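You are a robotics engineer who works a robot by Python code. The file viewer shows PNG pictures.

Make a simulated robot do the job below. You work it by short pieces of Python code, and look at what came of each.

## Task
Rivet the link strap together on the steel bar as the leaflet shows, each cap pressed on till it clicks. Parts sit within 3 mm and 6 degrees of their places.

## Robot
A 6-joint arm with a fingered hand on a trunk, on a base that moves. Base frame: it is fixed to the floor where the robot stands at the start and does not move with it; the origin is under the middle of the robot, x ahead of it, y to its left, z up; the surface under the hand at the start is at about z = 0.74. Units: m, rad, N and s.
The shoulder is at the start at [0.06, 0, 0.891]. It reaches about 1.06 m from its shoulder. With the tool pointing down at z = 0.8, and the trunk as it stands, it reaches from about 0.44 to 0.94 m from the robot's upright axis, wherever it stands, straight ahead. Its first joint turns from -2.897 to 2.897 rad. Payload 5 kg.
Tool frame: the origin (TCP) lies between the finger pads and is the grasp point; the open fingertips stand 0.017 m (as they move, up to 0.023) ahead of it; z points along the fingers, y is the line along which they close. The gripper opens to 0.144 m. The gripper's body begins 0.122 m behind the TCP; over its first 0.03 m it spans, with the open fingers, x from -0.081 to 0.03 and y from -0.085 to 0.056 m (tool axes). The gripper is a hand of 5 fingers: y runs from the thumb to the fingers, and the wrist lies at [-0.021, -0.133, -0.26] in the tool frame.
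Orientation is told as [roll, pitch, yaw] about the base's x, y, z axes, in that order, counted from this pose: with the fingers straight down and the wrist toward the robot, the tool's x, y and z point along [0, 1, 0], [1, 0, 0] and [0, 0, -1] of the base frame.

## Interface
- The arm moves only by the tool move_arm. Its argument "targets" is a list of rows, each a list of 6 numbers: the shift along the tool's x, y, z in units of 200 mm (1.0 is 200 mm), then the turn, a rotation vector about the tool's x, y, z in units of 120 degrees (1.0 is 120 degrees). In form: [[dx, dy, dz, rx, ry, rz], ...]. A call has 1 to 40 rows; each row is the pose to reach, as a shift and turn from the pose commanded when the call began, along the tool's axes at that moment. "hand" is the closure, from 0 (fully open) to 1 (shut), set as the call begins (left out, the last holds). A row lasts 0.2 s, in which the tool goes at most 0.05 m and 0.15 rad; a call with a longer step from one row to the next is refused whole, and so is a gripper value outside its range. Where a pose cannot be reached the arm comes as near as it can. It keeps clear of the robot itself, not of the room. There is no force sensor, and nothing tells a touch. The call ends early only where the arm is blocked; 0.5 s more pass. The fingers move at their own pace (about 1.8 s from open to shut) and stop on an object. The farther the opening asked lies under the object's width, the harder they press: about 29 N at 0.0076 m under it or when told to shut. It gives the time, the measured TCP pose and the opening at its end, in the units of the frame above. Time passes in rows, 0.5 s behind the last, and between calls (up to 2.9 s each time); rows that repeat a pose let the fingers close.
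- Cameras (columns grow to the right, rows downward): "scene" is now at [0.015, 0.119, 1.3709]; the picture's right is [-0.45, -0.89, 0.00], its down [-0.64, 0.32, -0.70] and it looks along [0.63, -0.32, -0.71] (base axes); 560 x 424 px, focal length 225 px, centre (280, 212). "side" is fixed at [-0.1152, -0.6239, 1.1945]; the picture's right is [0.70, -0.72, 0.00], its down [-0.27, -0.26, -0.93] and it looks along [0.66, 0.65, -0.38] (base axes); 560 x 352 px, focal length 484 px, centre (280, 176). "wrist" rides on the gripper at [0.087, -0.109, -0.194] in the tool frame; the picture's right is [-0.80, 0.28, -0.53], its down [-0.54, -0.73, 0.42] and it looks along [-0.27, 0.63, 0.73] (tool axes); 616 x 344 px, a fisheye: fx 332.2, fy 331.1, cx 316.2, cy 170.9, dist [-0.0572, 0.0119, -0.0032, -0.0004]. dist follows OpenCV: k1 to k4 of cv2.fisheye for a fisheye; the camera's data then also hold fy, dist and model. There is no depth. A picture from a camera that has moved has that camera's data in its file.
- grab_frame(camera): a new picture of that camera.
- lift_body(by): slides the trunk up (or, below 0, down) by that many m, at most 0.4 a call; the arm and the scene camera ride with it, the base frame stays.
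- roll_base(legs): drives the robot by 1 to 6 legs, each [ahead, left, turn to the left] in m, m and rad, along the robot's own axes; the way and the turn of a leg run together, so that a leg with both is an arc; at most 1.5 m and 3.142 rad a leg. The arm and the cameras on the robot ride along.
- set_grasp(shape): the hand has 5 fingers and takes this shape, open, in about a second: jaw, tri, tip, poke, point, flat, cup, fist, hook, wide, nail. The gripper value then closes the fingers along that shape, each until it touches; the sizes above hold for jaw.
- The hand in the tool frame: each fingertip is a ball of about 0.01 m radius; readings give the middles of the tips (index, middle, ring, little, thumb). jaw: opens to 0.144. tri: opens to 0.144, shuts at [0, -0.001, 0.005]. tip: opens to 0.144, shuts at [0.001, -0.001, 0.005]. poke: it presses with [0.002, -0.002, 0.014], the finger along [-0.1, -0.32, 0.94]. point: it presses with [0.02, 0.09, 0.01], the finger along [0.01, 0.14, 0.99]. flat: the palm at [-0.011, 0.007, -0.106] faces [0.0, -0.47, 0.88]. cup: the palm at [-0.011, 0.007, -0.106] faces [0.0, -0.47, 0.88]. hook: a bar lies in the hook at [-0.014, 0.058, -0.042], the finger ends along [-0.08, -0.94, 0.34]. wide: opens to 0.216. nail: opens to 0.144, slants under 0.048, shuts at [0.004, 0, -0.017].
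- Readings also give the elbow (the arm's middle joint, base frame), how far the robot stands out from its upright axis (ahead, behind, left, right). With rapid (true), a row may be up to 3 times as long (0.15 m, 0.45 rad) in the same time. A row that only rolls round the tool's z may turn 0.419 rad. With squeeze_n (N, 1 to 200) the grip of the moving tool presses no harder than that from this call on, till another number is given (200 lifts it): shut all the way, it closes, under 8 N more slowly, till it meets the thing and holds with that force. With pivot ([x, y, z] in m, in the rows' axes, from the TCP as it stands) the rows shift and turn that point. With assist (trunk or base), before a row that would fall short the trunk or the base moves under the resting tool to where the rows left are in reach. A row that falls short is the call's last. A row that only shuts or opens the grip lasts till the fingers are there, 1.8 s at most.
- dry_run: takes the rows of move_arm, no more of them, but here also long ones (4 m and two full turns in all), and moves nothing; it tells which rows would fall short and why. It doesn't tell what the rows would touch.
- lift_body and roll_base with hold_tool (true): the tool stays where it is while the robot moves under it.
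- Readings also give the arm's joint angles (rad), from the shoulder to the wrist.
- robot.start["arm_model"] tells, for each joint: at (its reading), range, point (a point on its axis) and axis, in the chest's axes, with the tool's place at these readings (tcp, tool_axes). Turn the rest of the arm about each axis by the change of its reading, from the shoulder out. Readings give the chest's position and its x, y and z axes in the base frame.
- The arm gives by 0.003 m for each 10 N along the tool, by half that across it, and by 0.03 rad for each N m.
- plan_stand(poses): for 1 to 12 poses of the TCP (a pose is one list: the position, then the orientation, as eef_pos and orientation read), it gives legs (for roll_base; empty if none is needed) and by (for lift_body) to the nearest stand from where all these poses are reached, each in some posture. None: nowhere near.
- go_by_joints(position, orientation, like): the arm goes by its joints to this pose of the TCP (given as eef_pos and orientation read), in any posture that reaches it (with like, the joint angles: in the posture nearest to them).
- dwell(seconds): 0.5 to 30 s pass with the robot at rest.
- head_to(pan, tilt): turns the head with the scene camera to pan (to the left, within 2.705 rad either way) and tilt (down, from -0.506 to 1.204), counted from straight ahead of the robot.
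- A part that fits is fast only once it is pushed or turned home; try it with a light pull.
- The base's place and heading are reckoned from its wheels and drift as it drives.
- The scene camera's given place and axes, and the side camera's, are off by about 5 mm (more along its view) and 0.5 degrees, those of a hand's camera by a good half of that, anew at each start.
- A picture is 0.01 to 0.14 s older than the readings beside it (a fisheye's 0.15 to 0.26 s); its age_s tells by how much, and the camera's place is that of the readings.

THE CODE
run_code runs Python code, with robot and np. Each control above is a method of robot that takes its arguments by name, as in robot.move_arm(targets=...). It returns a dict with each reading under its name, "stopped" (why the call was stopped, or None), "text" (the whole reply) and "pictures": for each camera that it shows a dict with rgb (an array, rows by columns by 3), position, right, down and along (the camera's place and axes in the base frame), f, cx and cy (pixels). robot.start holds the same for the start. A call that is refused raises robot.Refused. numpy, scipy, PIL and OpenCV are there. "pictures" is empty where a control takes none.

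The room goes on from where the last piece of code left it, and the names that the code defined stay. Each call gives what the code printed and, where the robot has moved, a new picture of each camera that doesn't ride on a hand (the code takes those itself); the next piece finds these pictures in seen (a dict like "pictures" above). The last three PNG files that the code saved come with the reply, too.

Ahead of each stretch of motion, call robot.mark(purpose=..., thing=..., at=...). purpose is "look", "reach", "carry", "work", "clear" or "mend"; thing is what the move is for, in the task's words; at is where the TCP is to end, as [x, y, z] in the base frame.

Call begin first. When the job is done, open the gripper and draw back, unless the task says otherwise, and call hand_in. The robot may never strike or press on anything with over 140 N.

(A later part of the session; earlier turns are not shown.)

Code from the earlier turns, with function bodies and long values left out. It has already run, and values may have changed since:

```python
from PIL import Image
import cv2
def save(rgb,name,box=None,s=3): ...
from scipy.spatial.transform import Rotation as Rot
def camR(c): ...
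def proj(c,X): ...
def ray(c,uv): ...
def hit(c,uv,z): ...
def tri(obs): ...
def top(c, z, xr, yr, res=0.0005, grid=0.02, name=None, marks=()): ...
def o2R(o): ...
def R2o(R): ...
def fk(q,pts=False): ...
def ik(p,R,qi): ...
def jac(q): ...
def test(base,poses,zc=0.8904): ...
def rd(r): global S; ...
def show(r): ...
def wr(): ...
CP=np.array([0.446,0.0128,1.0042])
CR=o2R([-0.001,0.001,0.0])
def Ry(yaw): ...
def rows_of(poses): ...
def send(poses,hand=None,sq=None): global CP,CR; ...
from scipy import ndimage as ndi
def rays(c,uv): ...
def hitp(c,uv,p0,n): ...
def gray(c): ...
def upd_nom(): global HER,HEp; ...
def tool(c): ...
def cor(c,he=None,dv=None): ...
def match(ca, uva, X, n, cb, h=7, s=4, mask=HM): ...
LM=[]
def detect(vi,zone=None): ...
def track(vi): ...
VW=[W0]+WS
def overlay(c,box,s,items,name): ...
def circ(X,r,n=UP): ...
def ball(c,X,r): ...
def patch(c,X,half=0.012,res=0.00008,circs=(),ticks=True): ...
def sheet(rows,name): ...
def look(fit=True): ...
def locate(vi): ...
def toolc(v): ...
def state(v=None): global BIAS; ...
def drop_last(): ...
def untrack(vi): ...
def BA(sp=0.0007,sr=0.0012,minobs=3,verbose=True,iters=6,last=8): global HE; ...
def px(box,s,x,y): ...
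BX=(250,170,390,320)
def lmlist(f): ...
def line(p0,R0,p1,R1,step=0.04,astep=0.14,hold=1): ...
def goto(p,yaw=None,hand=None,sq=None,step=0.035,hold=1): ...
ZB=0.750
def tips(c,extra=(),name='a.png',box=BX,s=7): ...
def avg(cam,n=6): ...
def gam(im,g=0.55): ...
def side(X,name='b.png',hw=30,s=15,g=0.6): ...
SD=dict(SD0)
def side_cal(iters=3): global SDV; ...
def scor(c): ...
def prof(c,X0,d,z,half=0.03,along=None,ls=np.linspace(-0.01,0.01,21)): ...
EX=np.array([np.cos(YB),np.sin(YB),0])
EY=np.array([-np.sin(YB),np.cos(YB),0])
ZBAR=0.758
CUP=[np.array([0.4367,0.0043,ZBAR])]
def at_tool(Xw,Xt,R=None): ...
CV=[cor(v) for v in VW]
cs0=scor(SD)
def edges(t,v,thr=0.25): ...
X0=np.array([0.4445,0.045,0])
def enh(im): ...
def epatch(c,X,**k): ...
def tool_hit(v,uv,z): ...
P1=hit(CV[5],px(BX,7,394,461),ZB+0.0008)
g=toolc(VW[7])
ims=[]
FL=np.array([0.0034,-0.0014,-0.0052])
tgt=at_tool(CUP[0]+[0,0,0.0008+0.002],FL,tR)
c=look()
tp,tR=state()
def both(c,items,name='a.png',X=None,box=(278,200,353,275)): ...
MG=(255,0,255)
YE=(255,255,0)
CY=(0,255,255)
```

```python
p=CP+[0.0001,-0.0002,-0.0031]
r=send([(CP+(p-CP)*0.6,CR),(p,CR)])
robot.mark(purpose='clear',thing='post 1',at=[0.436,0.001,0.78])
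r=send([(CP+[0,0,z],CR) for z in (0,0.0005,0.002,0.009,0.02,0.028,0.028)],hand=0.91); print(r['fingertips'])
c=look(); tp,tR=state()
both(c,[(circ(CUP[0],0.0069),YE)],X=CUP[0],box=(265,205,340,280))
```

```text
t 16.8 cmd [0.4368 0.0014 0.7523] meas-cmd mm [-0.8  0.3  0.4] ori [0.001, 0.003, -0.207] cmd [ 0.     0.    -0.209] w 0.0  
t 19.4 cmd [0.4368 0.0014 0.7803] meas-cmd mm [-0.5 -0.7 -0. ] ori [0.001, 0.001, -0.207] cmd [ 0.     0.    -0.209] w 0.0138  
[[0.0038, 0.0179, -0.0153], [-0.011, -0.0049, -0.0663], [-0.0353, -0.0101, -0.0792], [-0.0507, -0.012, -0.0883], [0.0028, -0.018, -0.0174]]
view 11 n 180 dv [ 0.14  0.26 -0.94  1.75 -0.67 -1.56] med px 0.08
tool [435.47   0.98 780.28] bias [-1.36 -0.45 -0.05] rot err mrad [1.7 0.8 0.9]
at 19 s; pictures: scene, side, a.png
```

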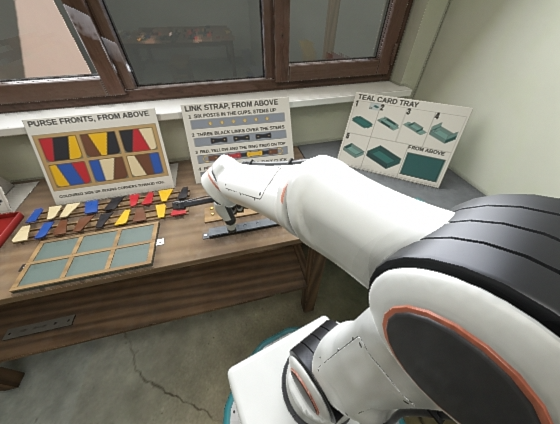

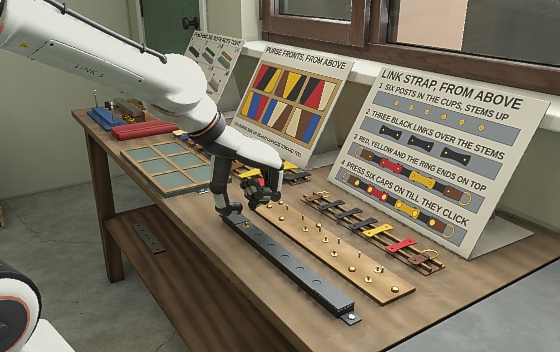

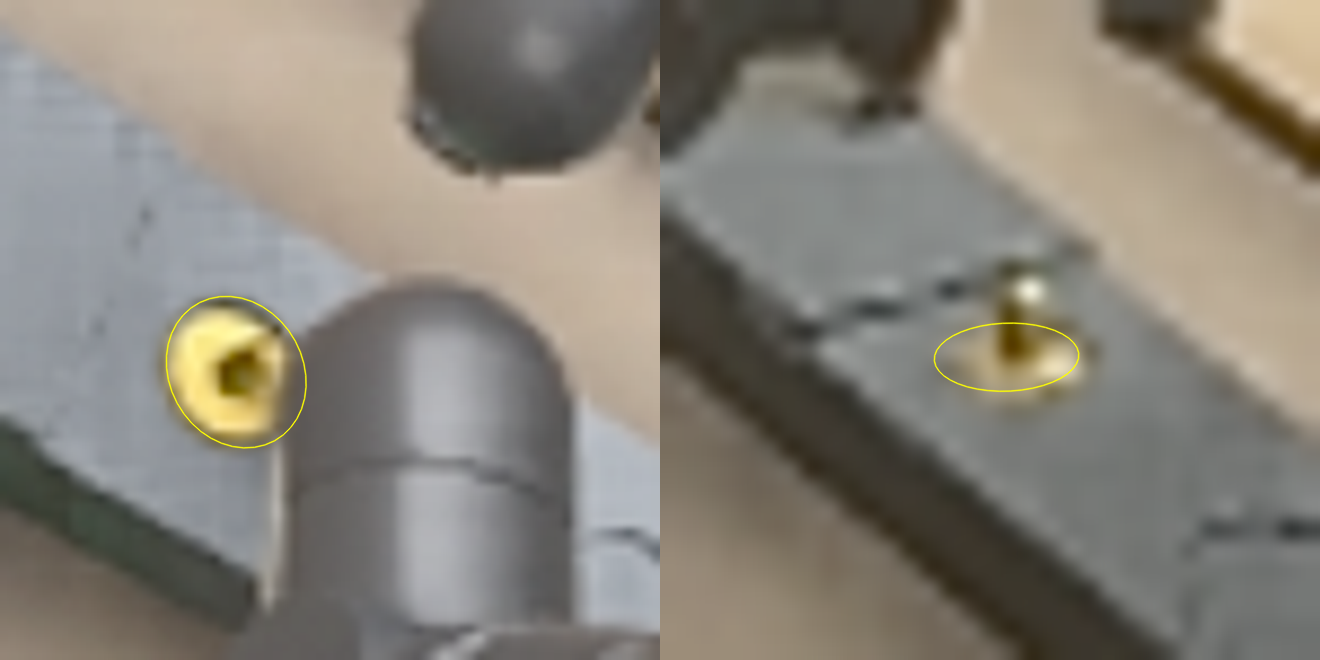

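```python
top(scor(SD),0.751,(0.40,0.66),(-0.35,0.09),0.00032,name='a.png')
top(cor(VW[3]),0.751,(0.40,0.66),(-0.35,0.09),0.00032,name='b.png')
top(cor(VW[1]),0.751,(0.40,0.66),(-0.35,0.09),0.00032,name='c.png');
```

```text
at 19 s; pictures: a.png, b.png, c.png
```

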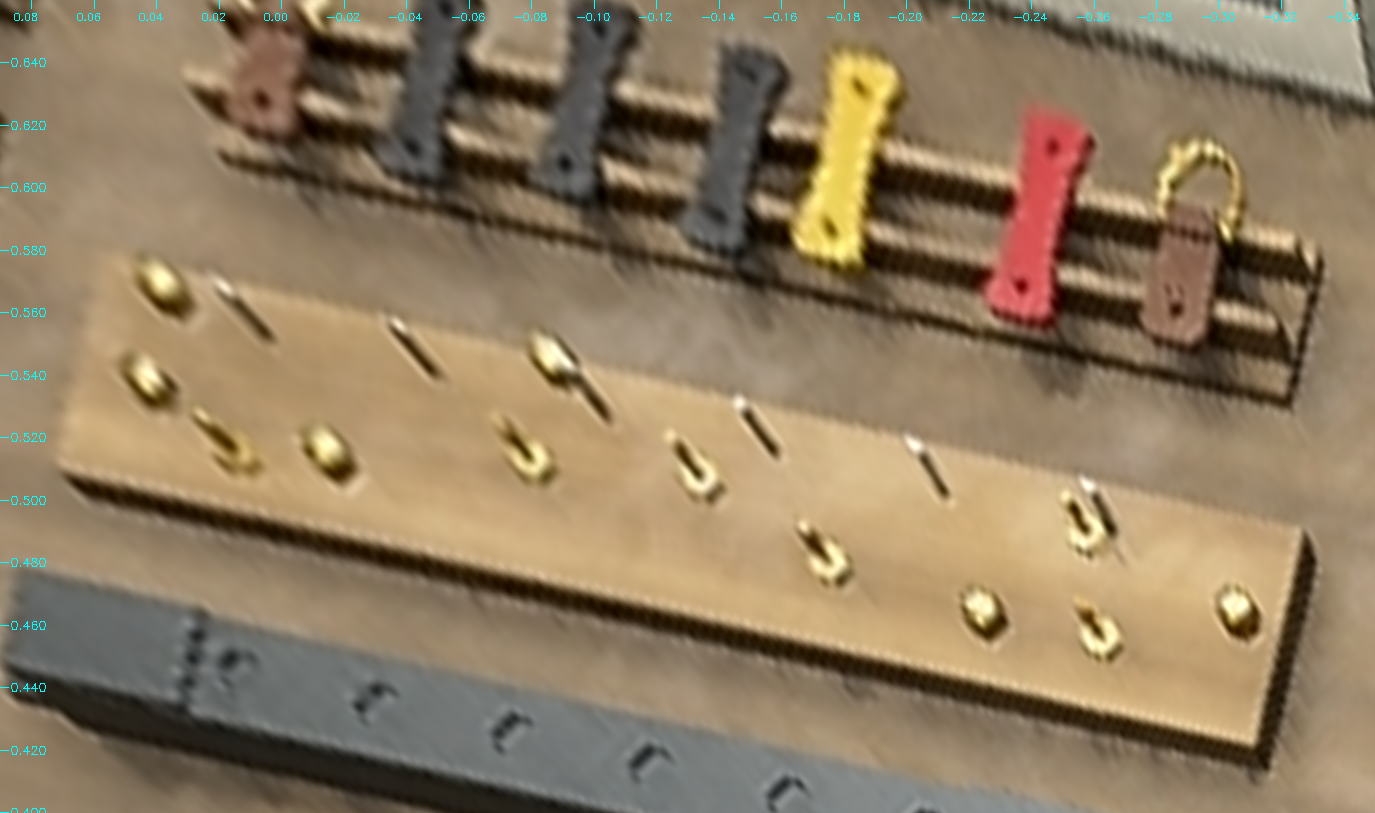

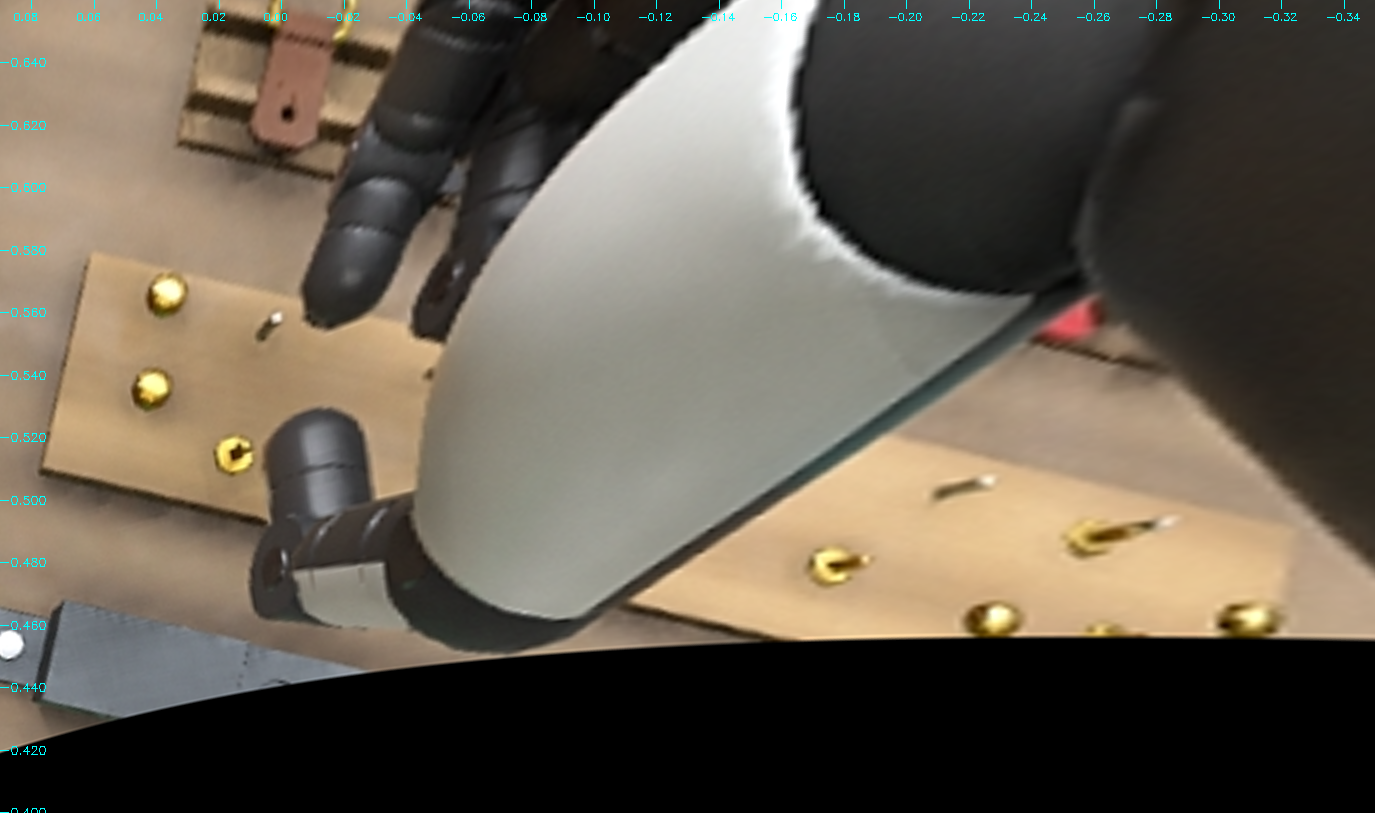

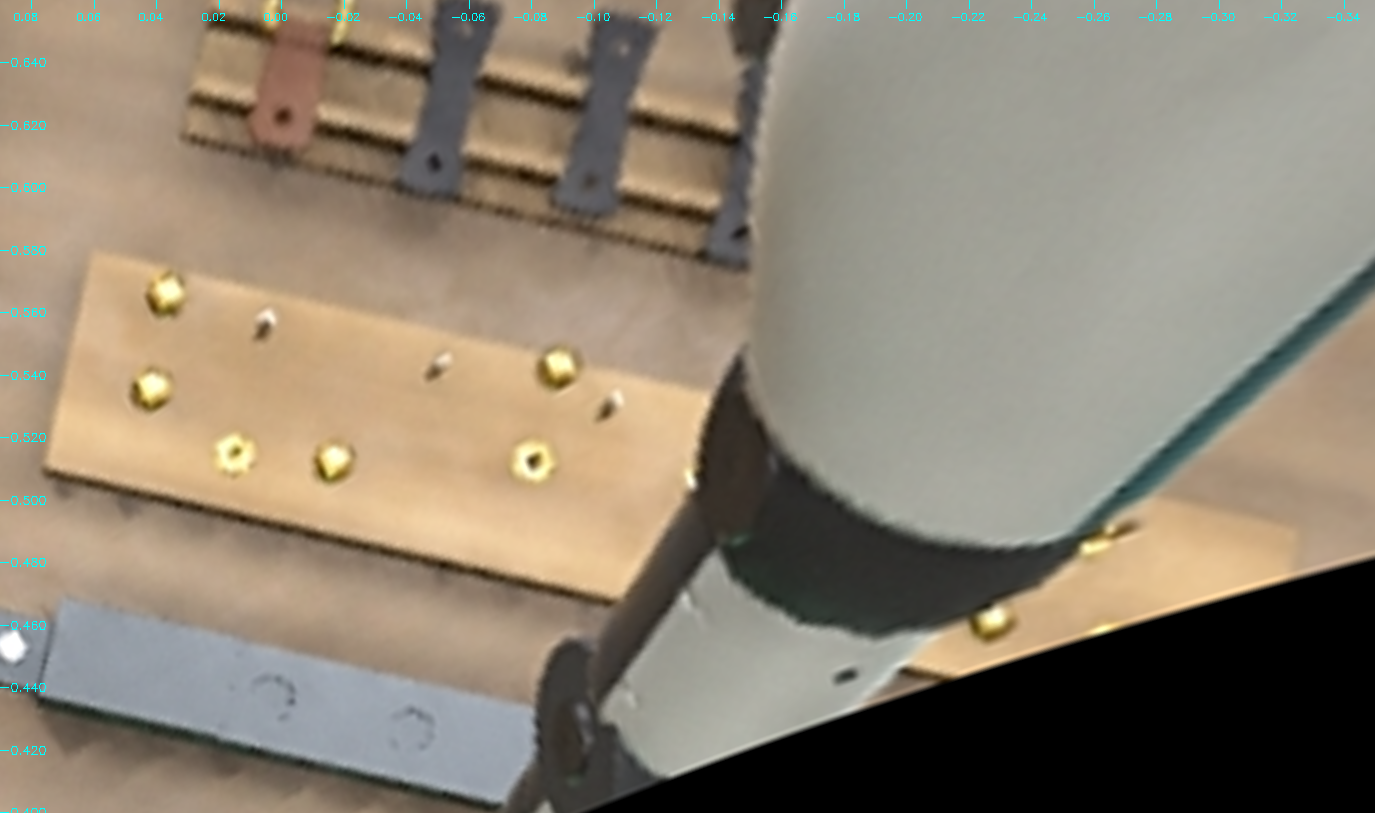

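```python
POST={2:(0.5125,-0.0806),3:(0.5051,-0.1345),4:(0.4789,-0.1756),6:(0.4552,-0.2623),5:(0.4882,-0.2578)}
PINS=[(0.5518,0.006),(0.5397,-0.048),(0.5272,-0.103),(0.5144,-0.158),(0.502,-0.212),(0.4894,-0.266)]
CAP={1:(0.5662,0.0366),2:(0.5358,0.0414),3:(0.5122,-0.0169),4:(0.5422,-0.0889),5:(0.4626,-0.2268),6:(0.4626,-0.3077)}
YBAR=np.radians(-12.8); EX=np.array([np.cos(YBAR),np.sin(YBAR),0]); EY=np.array([-np.sin(YBAR),np.cos(YBAR),0])
def obstacles(posts,caps,barh=0.008):
    O=[]
    for p in PINS: O+=[(p[0],p[1],h,0.0015) for h in (0.003,0.007,0.0105)]
    for p in posts: O+=[(p[0],p[1],h,0.0017) for h in (0.003,0.008)]
    for p in caps: O+=[(p[0]+0.003*np.cos(a),p[1]+0.003*np.sin(a),0.0015,0.003) for a in np.arange(6)*1.047]
    for s in np.arange(-0.29,0.07,0.004):
        q=CUP[0]+EY*s+EX*0.016; O.append((q[0],q[1],0.0105 if (s>0.012 or s<-0.235) else barh,0))
    for k in range(6):
        q=CUP[0]-EY*0.045*k; O.append((q[0],q[1],0.016,0.003))
    return np.array(O)
def clearance(p,yaw,O,half=0.018):
    d=np.array([np.cos(yaw),np.sin(yaw)]); best=1
    for hh in (0.0115,half):
        for t in np.linspace(0,1,8):
            for y,h,r in [(hh+0.03*t,0.010+0.007*t,0.010),(-hh-0.031*t,0.0115+0.004*t,0.011+0.001*t)]:
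                c=np.r_[np.array(p)+d*y,h]; best=min(best,(np.linalg.norm(O[:,:3]-c,axis=1)-O[:,3]-r).min())
    return best
yaws=np.arange(-70,61,10); print('   ',yaws)
left=dict(POST)
for k in POST:
    left.pop(k); O=obstacles(left.values(),CAP.values()); print('P',k,np.array([int(round(clearance(POST[k],np.radians(y),O)*1000)) for y in yaws]))
left=dict(CAP)
for k in (2,1,3,4,5,6):
    left.pop(k); O=obstacles([],left.values()); print('C',k,np.array([int(round(clearance(CAP[k],np.radians(y),O)*1000)) for y in yaws]))
```

```text
[-70 -60 -50 -40 -30 -20 -10   0  10  20  30  40  50  60]
P 2 [-5 -9 -8 -4 -1 -2 -2 -1  2  5  4 -2 -6 -3]
P 3 [-9 -7 -3  1  4  7 10 12 14 11  5 -1 -6 -6]
P 4 [-1 -6 -4  2  9  8  8  6  1 -5 -6 -1  5  2]
P 6 [ 2  6 11  8  3 -3 -7 -6 -6 -3  2  7  5  2]
P 5 [-8 -7 -5 -4 -2 -1  0  2  2  0 -1 -2 -4 -5]
C 2 [-6 -6  0  4  0 -2 -2 -2  0  3  6  9  9  4]
C 1 [13 16 19 21 23 22 20 18 15 11  7  2 -4 -8]
C 3 [ 4 -2 -6 -4  2  5  5  6  5 -2 -6 -2  5 12]
C 4 [ -1   6  11  10   8   6   4   2  -1  -4  -8 -10 -10  -6]
C 5 [ 2 -4 -3  3  5  4  3  4 -2 -6 -3  3 10 15]
C 6 [27 31 30 25 22 20 22 26 25 19 12  5 -2 -4]
at 19 s; pictures: none, as the robot has not moved
```

```python
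def curve(p0,R0,p1,R1,up0=0.0,up1=0.0,zc=None,v0=0.007,v1=0.004,vmax=0.042,wmax=0.135,hold=1):
    # straight up by up0, a smooth arc, straight down by up1; the turn rides on the arc
    p0=np.asarray(p0,float);p1=np.asarray(p1,float); a=p0+[0,0,up0]; b=p1+[0,0,up1]
    if zc is None: zc=max(a[2],b[2])
    s=np.linspace(0,1,400)[:,None]
    c0=np.r_[a[:2],zc]; c1=np.r_[b[:2],zc]
    B=(1-s)**3*a+3*(1-s)**2*s*c0+3*(1-s)*s**2*c1+s**3*b; f=(3*s**2-2*s**3)[:,0]
    Pp=np.vstack([np.linspace(p0,a,40),B,np.linspace(b,p1,40)]); F=np.r_[np.zeros(40),f,np.ones(40)]
    rv=Rot.from_matrix(R0.T@R1).as_rotvec(); ang=np.linalg.norm(rv)
    dl=np.linalg.norm(np.diff(Pp,axis=0),axis=1); L=np.r_[0,np.cumsum(dl)]
    vm=np.minimum(vmax,np.minimum(v0+0.6*L[1:],v1+0.7*(L[-1]-L[1:])))
    M=np.r_[0,np.cumsum(np.maximum(dl/vm,np.diff(F)*ang/wmax)+1e-9)]
    n=max(1,int(np.ceil(M[-1]))); out=[]
    for m in np.linspace(0,M[-1],n+1)[1:]:
        out.append((np.array([np.interp(m,M,Pp[:,k]) for k in range(3)]),R0@Rot.from_rotvec(rv*np.interp(m,M,F)).as_matrix()))
    return out+[out[-1]]*hold
def findc(c,X,rad,search=0.004,mode='col'):
    # centre of a round part: colour contrast across a ring, hand pixels left out
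    res=0.0001; n=int((rad+search+0.003)/res); a=np.arange(n,-n-1,-1)*res
    Y,XX=np.meshgrid(X[1]+a,X[0]+a); uv=proj(c,np.stack([XX,Y,np.full_like(Y,X[2])],-1)).astype(np.float32)
    im=cv2.remap(c['rgb'].astype(np.float32),uv[...,0],uv[...,1],cv2.INTER_CUBIC)
    hand=(im[...,0]-im[...,2]<12)&(im.mean(-1)<135); hand=ndi.binary_opening(hand,iterations=12); hand=ndi.binary_dilation(hand,iterations=8)
    th=np.linspace(0,2*np.pi,48,endpoint=False); best=(-1,0,0); sc=np.zeros((2*int(search/res)+1,)*2); k=int(search/res)
    I,Jx=np.meshgrid(np.arange(-k,k+1),np.arange(-k,k+1),indexing='ij')
    def smp(A,r,t): return A[np.round(n+I+r/res*np.sin(t)).astype(int),np.round(n+Jx+r/res*np.cos(t)).astype(int)]
    for t in th:
        d=np.linalg.norm(smp(im,rad-0.0006,t)-smp(im,rad+0.0007,t),axis=-1); d2=np.linalg.norm(smp(im,rad+0.0007,t)-smp(im,rad+0.0018,t),axis=-1)
        sc+=np.where(smp(hand,rad+0.0007,t),3.0,np.sqrt(d)-0.7*np.sqrt(d2))
    sc=ndi.gaussian_filter(sc,2); i,j=np.unravel_index(sc.argmax(),sc.shape)
    return np.array([X[0]-(i-k)*res,X[1]-(j-k)*res,X[2]])
ZG=0.7456
PIN=np.array([0.0034,-0.0012,0])
def hover_post(k,yaw,pre=(),hand=None,up0=0.0):
    R=Ry(np.radians(yaw)); X=np.r_[POST[k],ZG]; tgt=X-R@PIN
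    robot.mark(purpose='reach',thing='post %d'%k,at=[float(x) for x in tgt])
    tgt=tgt+[0,0,0.028]-R@np.array([0.003,0,0])
    p0=pre[-1][0] if pre else CP
    send(list(pre)+curve(p0,CR,tgt-BIAS*0.5,R,up0=up0,zc=0.790),hand=hand)
def grow(full=True):
    vi=len(VW)-1; detect(vi)
    for k in range(max(0,vi-10),len(VW)): track(k)
    BA(last=2,iters=4)
def kill(X,r):
    for l in LM:
        if np.linalg.norm(l['X'][:2]-np.asarray(X)[:2])<r: l['dead']=True
kill(P1,0.012)
def see_post(k):
    c=VW[-1]; cc=cor(c); X=findc(cc,np.r_[POST[k],ZB+0.0008],0.006); print('post',k,np.round(X*1000,2),'moved',np.round((X[:2]-POST[k])*1000,2)); POST[k]=tuple(X[:2])
    sheet([[patch(cc,X,0.016,0.00006,circs=[0.006])]],'a.png'); return X
hover_post(2,20)
c=look(); grow(); tp,tR=state(); see_post(2); save(c['rgb'],'b.png',None,2)
```

```text
t 21.4 cmd [ 0.5165 -0.086   0.7736] meas-cmd mm [0.1 1.4 0.3] ori [-0.001, -0.004, 0.349] cmd [0.    0.    0.349] w 0.0138  
view 12 n 103 dv [ 0.56 -0.74 -0.25 -0.98  1.67  1.2 ] med px 0.16
HE [ 0.67 -0.37 -0.1   1.52  1.29  0.84] sd [0.6  0.71 1.36 2.08 2.01 2.59] 380
11 216 [ 0.13  0.24 -0.51  1.38 -0.08 -1.55] med 0.047
12 147 [ 0.44 -0.46 -0.53 -0.43  0.54  0.76] med 0.04
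tool [514.94 -84.36 774.07] bias [-1.56  1.62  0.45] rot err mrad [-0.9 -3.6 -0.1]
post 2 [512.7 -81.2 750.8] moved [ 0.2 -0.6]
at 21 s; pictures: scene, side, a.png, b.png
```

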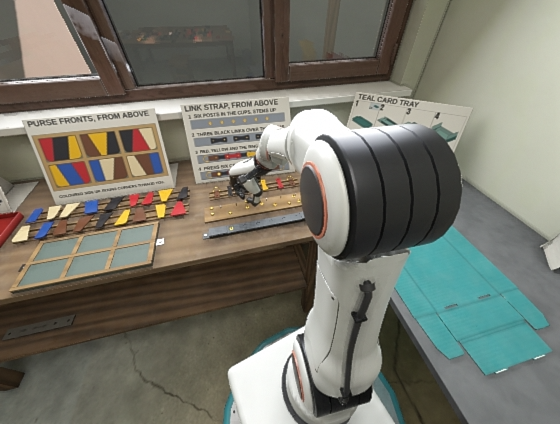

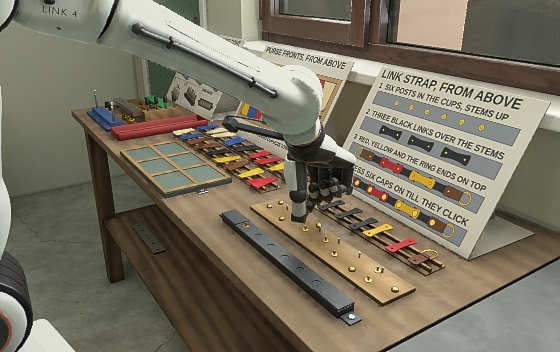

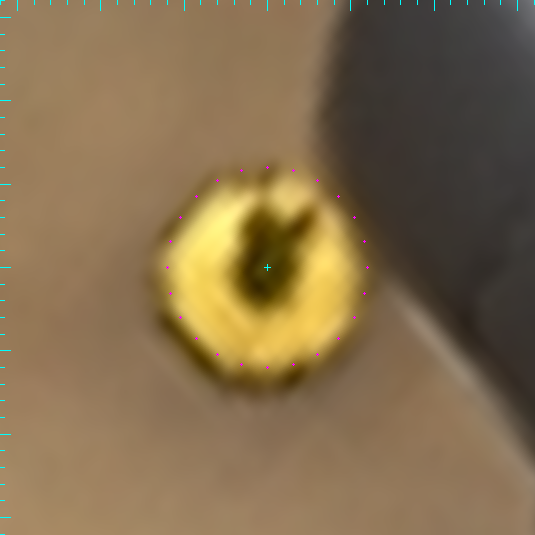

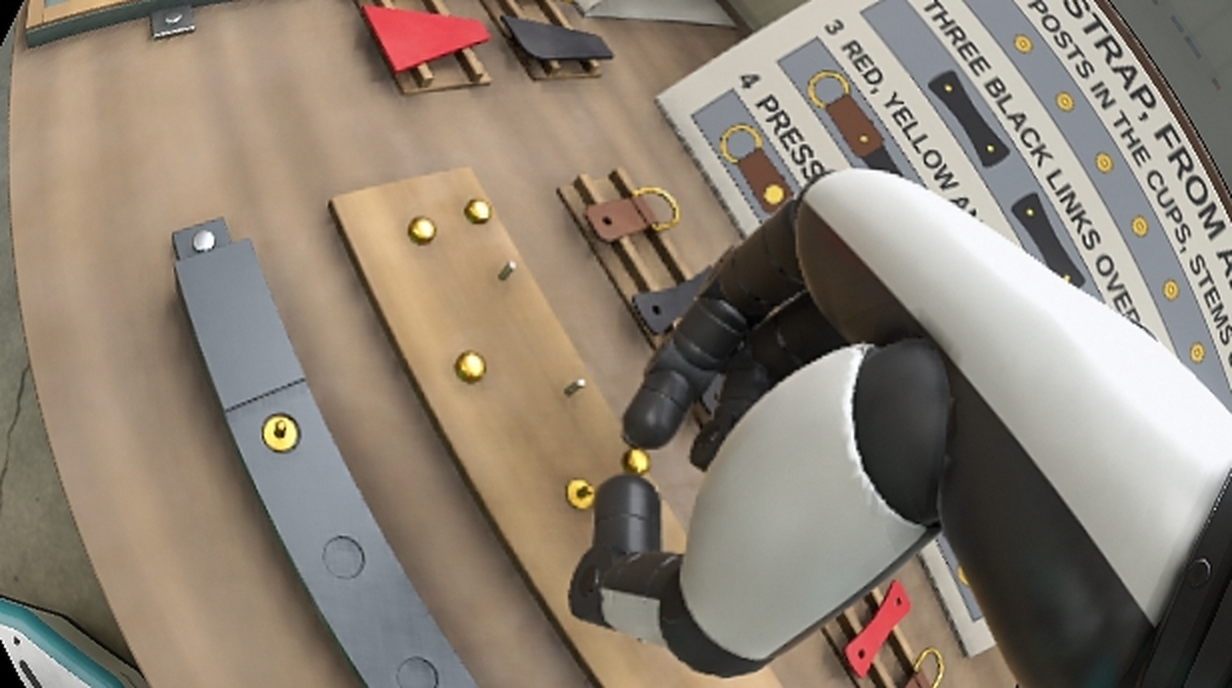

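```python
def findcup(c,X,rad=0.0068,search=0.003):
    res=0.0001; n=int((rad+search+0.003)/res); a=np.arange(n,-n-1,-1)*res
    Y,XX=np.meshgrid(X[1]+a,X[0]+a); uv=proj(c,np.stack([XX,Y,np.full_like(Y,X[2])],-1)).astype(np.float32)
    im=cv2.remap(c['rgb'].astype(np.float32).mean(-1),uv[...,0],uv[...,1],cv2.INTER_CUBIC)
    D=np.clip(ndi.median_filter(im,size=31)-im,0,25)
    v=X-c['position']; sh=v[:2]/-v[2]*0.0015   # floor's apparent shift toward the camera
    k=int(search/res); I,Jx=np.meshgrid(np.arange(-k,k+1),np.arange(-k,k+1),indexing='ij'); sc=np.zeros(I.shape)
    for t in np.linspace(0,2*np.pi,72,endpoint=False):
        e=np.array([np.cos(t),np.sin(t)]); o=e*rad-(sh/2 if e@sh>0 else 0)
        sc+=ndi.map_coordinates(D,[n+I-o[0]/res,n+Jx-o[1]/res],order=1)
    sc=ndi.gaussian_filter(sc,1.5); i,j=np.unravel_index(sc.argmax(),sc.shape)
    return np.array([X[0]-(i-k)*res,X[1]-(j-k)*res,X[2]])
CV=[cor(v) for v in VW]
G=[np.array([0.4348,0.0046,ZBAR])-EY*0.045*k for k in range(6)]
row=[]
for k,vs in [(0,(2,9)),(1,(2,12)),(2,(12,)),(3,(9,)),(4,(9,)),(5,(9,))]:
    for v in vs:
        X=findcup(CV[v],G[k]); print(k+1,v,np.round(X*1000,2)); row.append(epatch(CV[v],X,circs=[0.0068]))
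sheet([row[:4],row[4:]],'a.png')
for v in (5,9,11,12):
    t,p=prof(CV[v],np.array([0.54,0.045,0]),EX,0.750,0.05,along=EY,ls=np.linspace(0.006,0.018,15)); print(v,'   board front/back',edges(t,p[:,0],0.2))
    t,p=prof(CV[v],np.array([0.54,0.045,0]),EY,0.750,0.04,along=EX,ls=np.linspace(0.006,0.018,15)); print(v,'   board left',[e for e in edges(t,p[:,0],0.2) if e[0]>15])
    t,p=prof(CV[v],np.array([0.4445,0.045,0]),EX,0.7605,along=EY); print(v,'   end block',edges(t,p[:,2],0.25))
print([np.round(findc(CV[v],np.r_[CAP[2],0.752],0.0065)*1000,1) for v in (2,3,5,9,12)])
```

```text
1 2 [434.7   4.8 758. ]
1 9 [434.4   4.8 758. ]
2 2 [424.43 -39.08 758.  ]
2 12 [424.63 -39.78 758.  ]
3 12 [414.46 -83.36 758.  ]
4 9 [ 404.19 -126.25  758.  ]
5 9 [ 394.22 -169.53  758.  ]
6 9 [ 384.15 -212.91  758.  ]
5    board front/back [(-39.0, -2.0), (-35.6, 6.9)]
5    board left [(23.9, -5.4), (25.3, 2.5)]
5    end block [(-16.2, 3.7), (-14.2, 1.1), (-12.6, 1.2), (-11.7, 1.2), (15.0, -1.0)]
9    board front/back [(-41.1, -3.5), (-35.9, 7.5)]
9    board left [(23.8, -3.6)]
9    end block [(-16.7, 7.6)]
11    board front/back [(-41.0, -3.2), (-35.9, 7.4)]
11    board left [(23.8, -3.6)]
11    end block [(-16.7, 7.4)]
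12    board front/back [(-38.6, -3.9), (-35.8, 7.9)]
12    board left [(23.1, -1.8)]
12    end block [(-16.1, 8.2), (15.3, -2.8)]
[array([533.8,  42.4, 752. ]), array([533.9,  42.3, 752. ]), array([533.8,  42.1, 752. ]), array([533.6,  42.2, 752. ]), array([534. ,  40.6, 752. ])]
at 21 s; pictures: a.png
```

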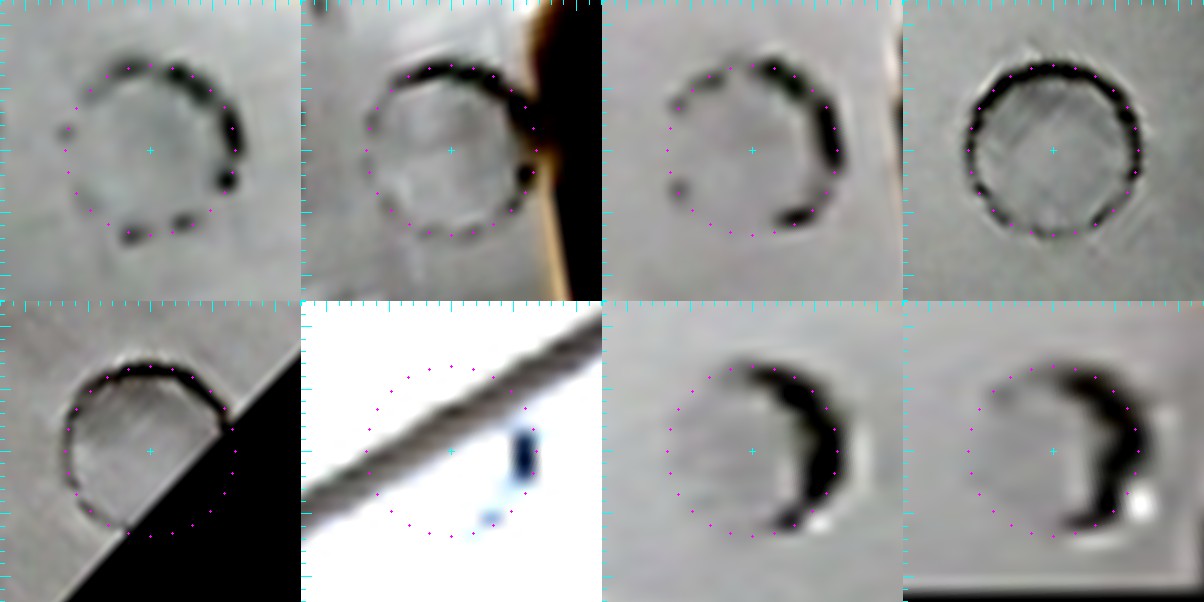

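```python
def trif(fn,X,vs,it=3,**k):
    X=np.array(X,float)
    for i in range(it):
        obs=[]
        for v in vs:
            c=cor(VW[v]); obs.append((c,proj(c,fn(c,X,**k))))
        X,res=tri(obs)
    return X,np.abs(res).max()
def pr(n,a): print(n,np.round(a[0]*1000,2),a[1])
pr('cup2',trif(findcup,G[1],(1,2,12)))
pr('post in cup1',trif(findc,G[0],(11,12),rad=0.006))
pr('P2',trif(findc,np.r_[POST[2],0.751],(1,12),rad=0.006))
pr('P1',trif(findc,np.r_[P1[:2],0.751],(1,2,3,5),rad=0.006))
pr('P4',trif(findc,np.r_[POST[4],0.751],(3,5),rad=0.006))
for k in (1,2): pr('cap%d'%k,trif(findc,np.r_[CAP[k],0.751],(2,3,5,8,9,11,12),rad=0.0065))
pr('cap3',trif(findc,np.r_[CAP[3],0.751],(2,9,12),rad=0.0065))
lmlist(lambda X:X[1]<0.11 and X[0]<0.59)
```

```text
cup2 [424.8  -39.73 756.23] 0.26
post in cup1 [434.68   4.38 756.67] 0.87
P2 [513.27 -81.26 749.14] 0.48
P1 [513.76  15.51 752.77] 1.14
P4 [ 477.62 -174.67  750.93] 0.34
cap1 [564.98  36.94 750.3 ] 0.26
cap2 [535.    41.58 750.02] 0.46
cap3 [511.86 -16.47 749.85] 0.39
[421.6  19.6 757.9] [0.3 0.4 1.1] 4
[440.6  83.3 744.4] [0.1 0.1 0.5] 9
[445.3  97.4 744.8] [0.1 0.1 0.6] 11
[447.1  80.5 748.3] [0.2 0.2 0.8] 10
[449.3  76.  751.1] [0.4 0.2 0.9] 7
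[450.6  88.3 748.3] [0.1 0.1 0.3] 13
[453.1  82.9 748.2] [0.1 0.1 0.4] 13
[454.2  96.6 747.3] [0.1 0.1 0.6] 11
[456.   89.9 749.4] [0.1 0.1 0.3] 13
[458.9  95.4 746.2] [0.1 0.1 0.4] 12
[460.2  73.9 750.6] [0.5 0.2 0.9] 4
[462.2  76.2 749.5] [0.4 0.4 1.9] 8
[466.3  92.5 745.9] [0.3 0.2 1.6] 8
[466.3  91.6 745.7] [0.1 0.1 0.3] 11
[492.2  18.2 746.3] [0.3 0.2 0.5] 6
[492.9  36.1 747.4] [0.6 0.3 1. ] 7
[498.4  53.7 748.3] [0.5 0.2 0.9] 7
[498.5  60.4 757.3] [0.2 0.1 0.3] 8
[501.6  41.  749.6] [0.3 0.2 0.6] 12
[505.2  67.4 746.6] [0.2 0.1 0.3] 6
[509.9 -15.6 751.7] [0.2 0.1 0.5] 4
[511.7  76.5 749.3] [0.2 0.1 0.4] 13
[520.3  74.6 753. ] [0.5 0.2 1. ] 12
[535.2  38.3 751.8] [0.2 0.1 0.3] 13
[537.9  44.3 751.7] [0.2 0.1 0.3] 13
[564.6  33.2 752.2] [0.2 0.1 0.2] 13
[568.   39.7 752. ] [0.2 0.1 0.2] 13
[575.9  62.6 749.4] [0.7 0.3 0.9] 12
at 21 s; pictures: none, as the robot has not moved
```

```python
ZB=0.749; ZBAR=0.757
P1=hit(cor(VW[5]),px(BX,7,394,461),ZB+0.0008); g=toolc(VW[7]); print('post 1 in tool',np.round(g[1].T@(P1-g[0])*1000,2),g[0])
g=toolc(VW[10]); print('cup 1 in tool at set-down',np.round(g[1].T@(np.array([0.4348,0.0044,ZBAR])-g[0])*1000,2),g[0])
def see_post(k):
    c=VW[-1]; cc=cor(c); X=findc(cc,np.r_[POST[k],ZB+0.0015],0.006); print('post',k,np.round(X*1000,2),'moved',np.round((X[:2]-POST[k])*1000,2)); POST[k]=tuple(X[:2])
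    sheet([[patch(cc,X,0.016,0.00008,circs=[0.006])]],'b.png'); return X
X=see_post(2)
def pick_post(k,PIN=np.array([0.0035,-0.0010,0])):
    global FL
    tp,tR=state(); tgt=np.r_[POST[k],ZG]-tR@PIN; tgt[2]=ZG
    send(curve(CP,CR,tgt-BIAS,CR,up1=0.010,zc=CP[2]-0.008,v0=0.01,hold=0))
    r=send([(CP,CR)],hand=1.0,sq=5); print(r['fingertips'][0],r['fingertips'][4])
    c=look(); tp,tR=state(); FL=tR.T@(np.r_[POST[k],ZB+0.0008]-tp); print('post in tool',np.round(FL*1000,2))
    kill(POST[k],0.012)
    both(c,[(circ(tp+tR@FL,0.006),MG)])
pick_post(2)
```

```text
post 1 in tool [ 2.81 -0.81 -4.04] [0.51513167 0.01116067 0.74575462]
cup 1 in tool at set-down [ 3.02 -1.15 -0.93] [0.43530509 0.00120398 0.75606887]
post 2 [512.8 -81.2 750.5] moved [0.1 0. ]
tool [514.94 -84.36 774.07] bias [-1.56  1.62  0.45] rot err mrad [-0.9 -3.6 -0.1]
t 22.3 cmd [ 0.5165 -0.0858  0.7452] meas-cmd mm [0.3 0.6 0.9] ori [0.002, -0.002, 0.348] cmd [0.    0.    0.349] w 0.0138  
t 23.4 cmd [ 0.5165 -0.0858  0.7452] meas-cmd mm [-0.9  0.6  2.6] ori [0.0, -0.004, 0.348] cmd [0.    0.    0.349] w 0.0003  
[0.0046, 0.0085, -0.0163] [0.003, -0.0112, -0.0175]
view 13 n 133 dv [ 1.11 -0.51 -0.04  0.23  0.85  0.22] med px 0.09
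tool [516.   -84.61 747.36] bias [-0.49  1.16  2.21] rot err mrad [-0.9  0.1 -0. ]
post in tool [ 4.29 -1.85 -2.44]
at 23 s; pictures: scene, side, b.png, a.png
```

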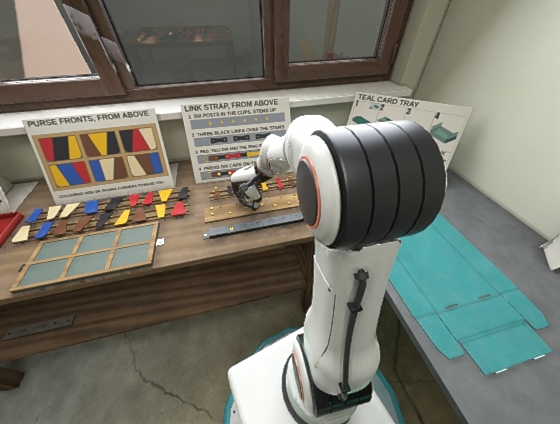

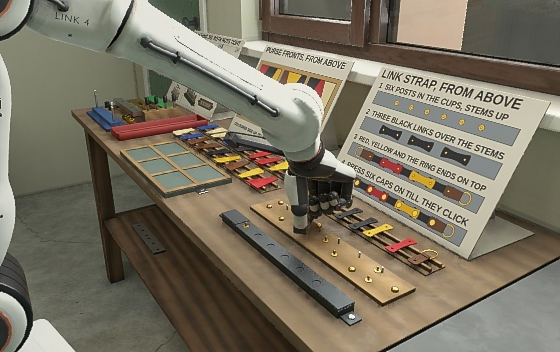

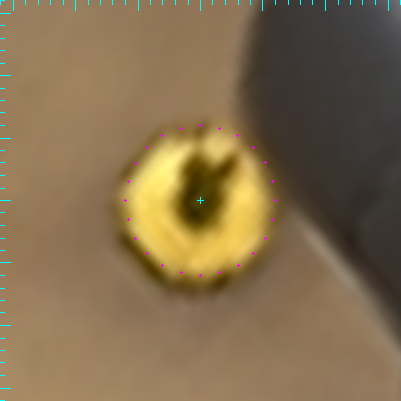

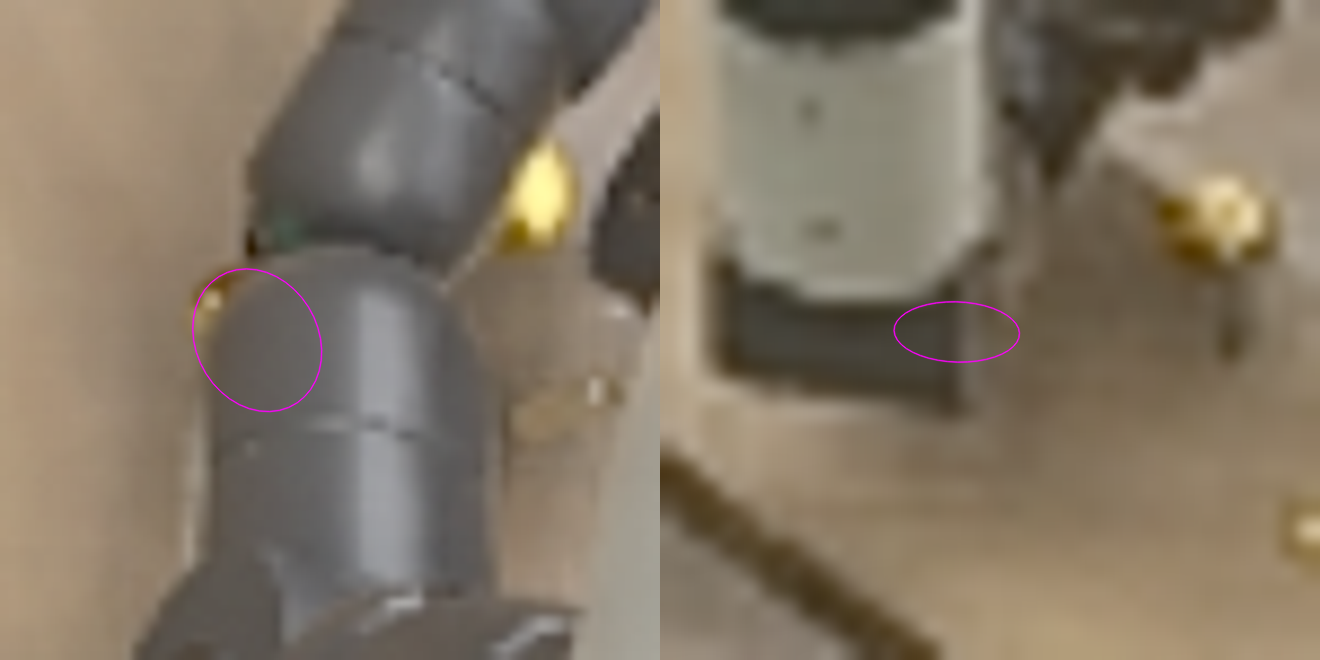

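```python
CUP=[np.r_[np.array([0.4348,0.0043,0])[:2]+k*np.array([-0.01012,-0.04387]),ZBAR] for k in range(6)]
robot.mark(purpose='carry',thing='post 2',at=[0.425,-0.043,0.753])
r=send([(CP+[0,0,z],CR) for z in (0.006,0.014,0.022,0.026,0.026)]); print(r['fingertips'][0],r['fingertips'][4])
c=look(); tp,tR=state()
both(c,[(circ(tp+tR@FL,0.006),MG),(circ(np.r_[POST[2],ZB+.0008],0.006),YE)],box=(270,200,345,275))
```

```text
t 24.6 cmd [ 0.5165 -0.0858  0.7712] meas-cmd mm [0.4 0.5 1.6] ori [0.0, -0.004, 0.348] cmd [0.    0.    0.349] w 0.0003  
[0.0046, 0.0085, -0.0163] [0.003, -0.0112, -0.0175]
view 14 n 143 dv [-0.59  0.32 -0.23 -0.56  1.33  0.93] med px 0.09
tool [516.15 -85.3  771.36] bias [-0.35  0.46  0.21] rot err mrad [-1.   1.   0.6]
at 25 s; pictures: scene, side, a.png
```

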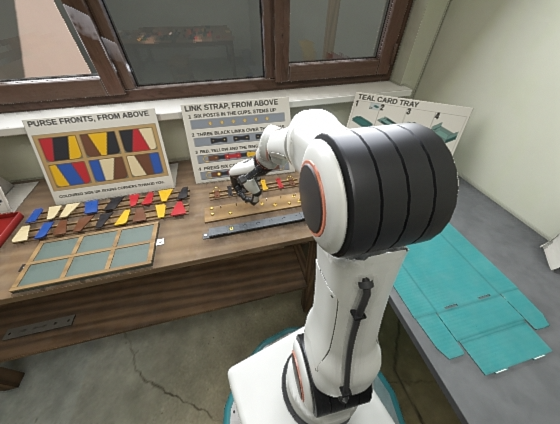

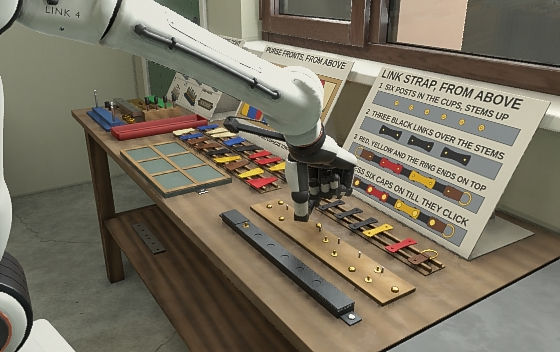

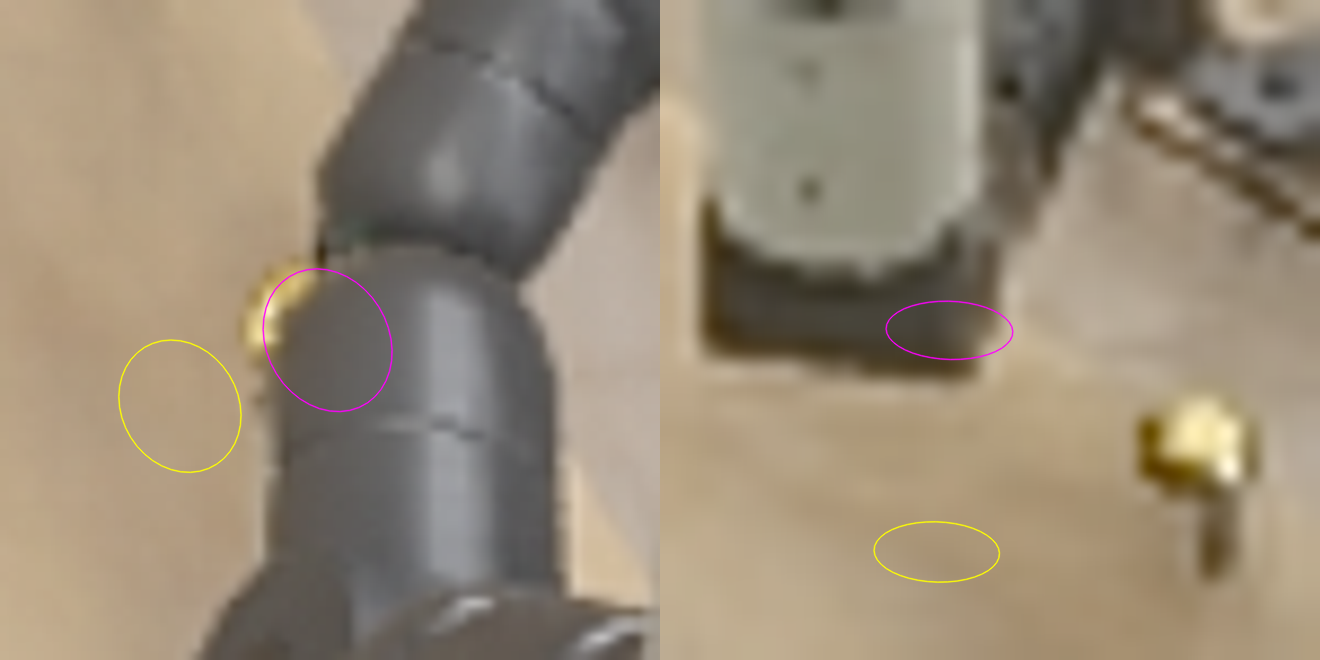

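```python
FL=np.array([0.0058,-0.0015,-0.0024])
def carry_post(k,gap=0.004,up0=0.0):
    R=Ry(YBAR); tgt=CUP[k]+[0,0,0.0008+gap]-R@FL
    send(curve(CP,CR,tgt-np.array([-0.0012,0,0.0003]),R,up0=up0,up1=0.012,zc=0.785,v0=0.012 if up0==0 else 0.006))
    c=look(); tp,tR=state(); print('flange-cup mm',np.round((tp+tR@FL-CUP[k])*1000,2))
    both(c,[(circ(tp+tR@FL,0.006),MG),(circ(CUP[k],0.0069),YE)])
carry_post(1,0.005)
```

```text
t 26.3 cmd [ 0.4261 -0.0456  0.7601] meas-cmd mm [-2.1  0.2 -0.3] ori [0.002, -0.004, -0.226] cmd [ 0.     0.    -0.223] w 0.0003  
view 15 n 108 dv [-1.13  0.03  2.97  0.45 -2.63 -1.13] med px 0.13
tool [424.66 -45.13 763.18] bias [-1.4   0.43  3.08] rot err mrad [ 2.2 -5.3 -3.8]
flange-cup mm [-0.19  0.43  8.59]
at 26 s; pictures: scene, side, a.png
```

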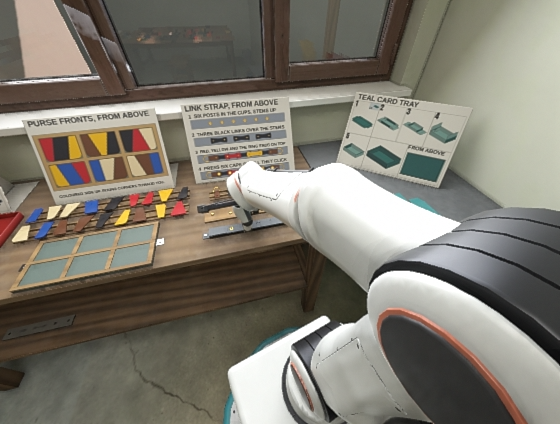

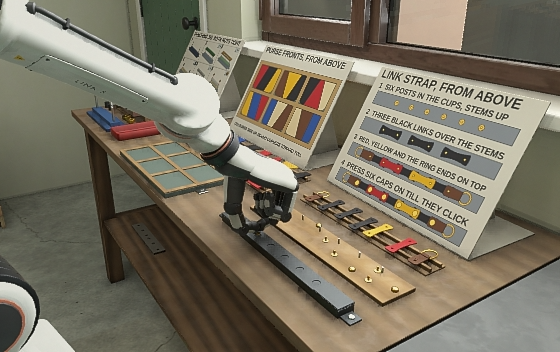

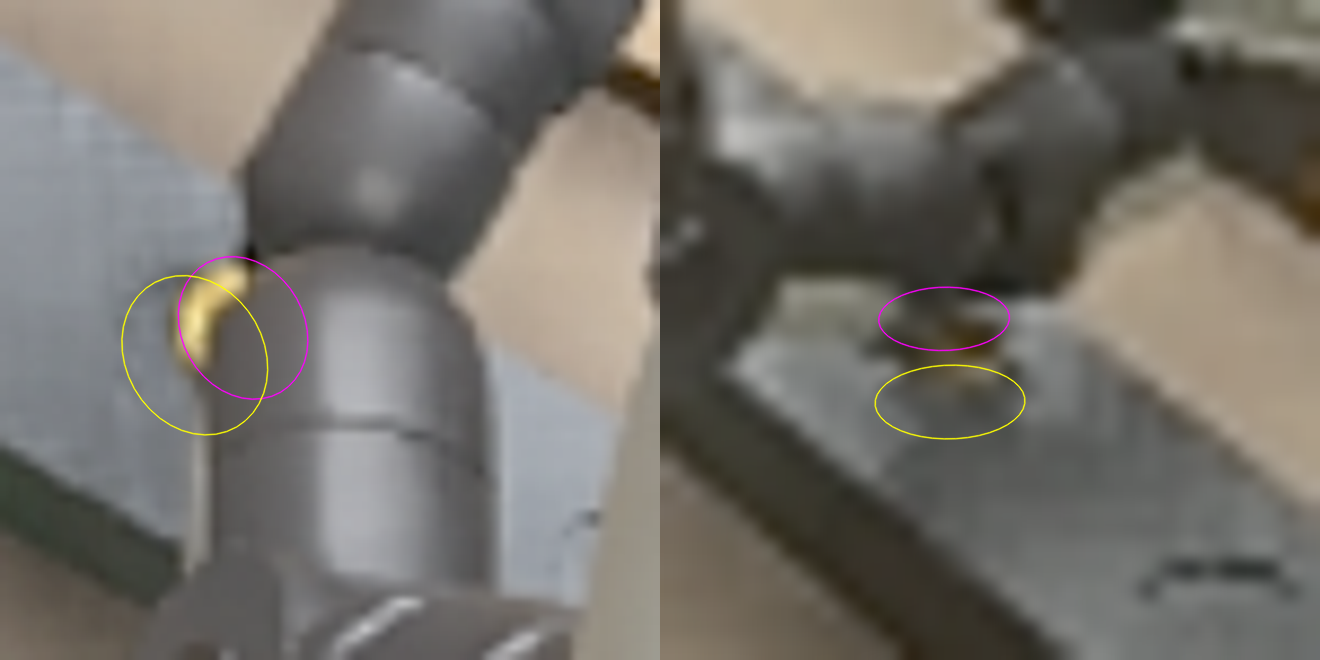

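```python
drop_last()
r=rd(robot.dwell(seconds=0.5)); show(r)
c=look(); tp,tR=state(); k=1; print('flange-cup mm',np.round((tp+tR@FL-CUP[k])*1000,2))
side_cal(1)
both(c,[(circ(tp+tR@FL,0.006),MG),(circ(CUP[k],0.0069),YE)]+[(circ(CUP[2],0.0069),CY)])
cs0=scor(SD); overlay(cs0,(235,210,335,295),11,[(circ(q,0.0069),YE) for q in CUP]+[(circ(np.r_[POST[j],ZB+.001],0.006),MG) for j in (2,3,4)],'b.png');
```

```text
t 26.8 pos [0.4237, -0.0454, 0.7602] ori [0.002, -0.002, -0.226] w 0.0003 stopped None
view 15 n 109 dv [-0.14  0.25 -0.4  -0.11  1.07  0.66] med px 0.15
tool [424.81 -44.93 760.02] bias [-1.25  0.63 -0.08] rot err mrad [ 1.4 -1.2 -1.4]
flange-cup mm [-0.04  0.62  5.43]
116 [ -5.3  14.2   0.5  -3.8  -4.2 -11.4] 0.28408744792876917
at 27 s; pictures: scene, side, a.png, b.png
```

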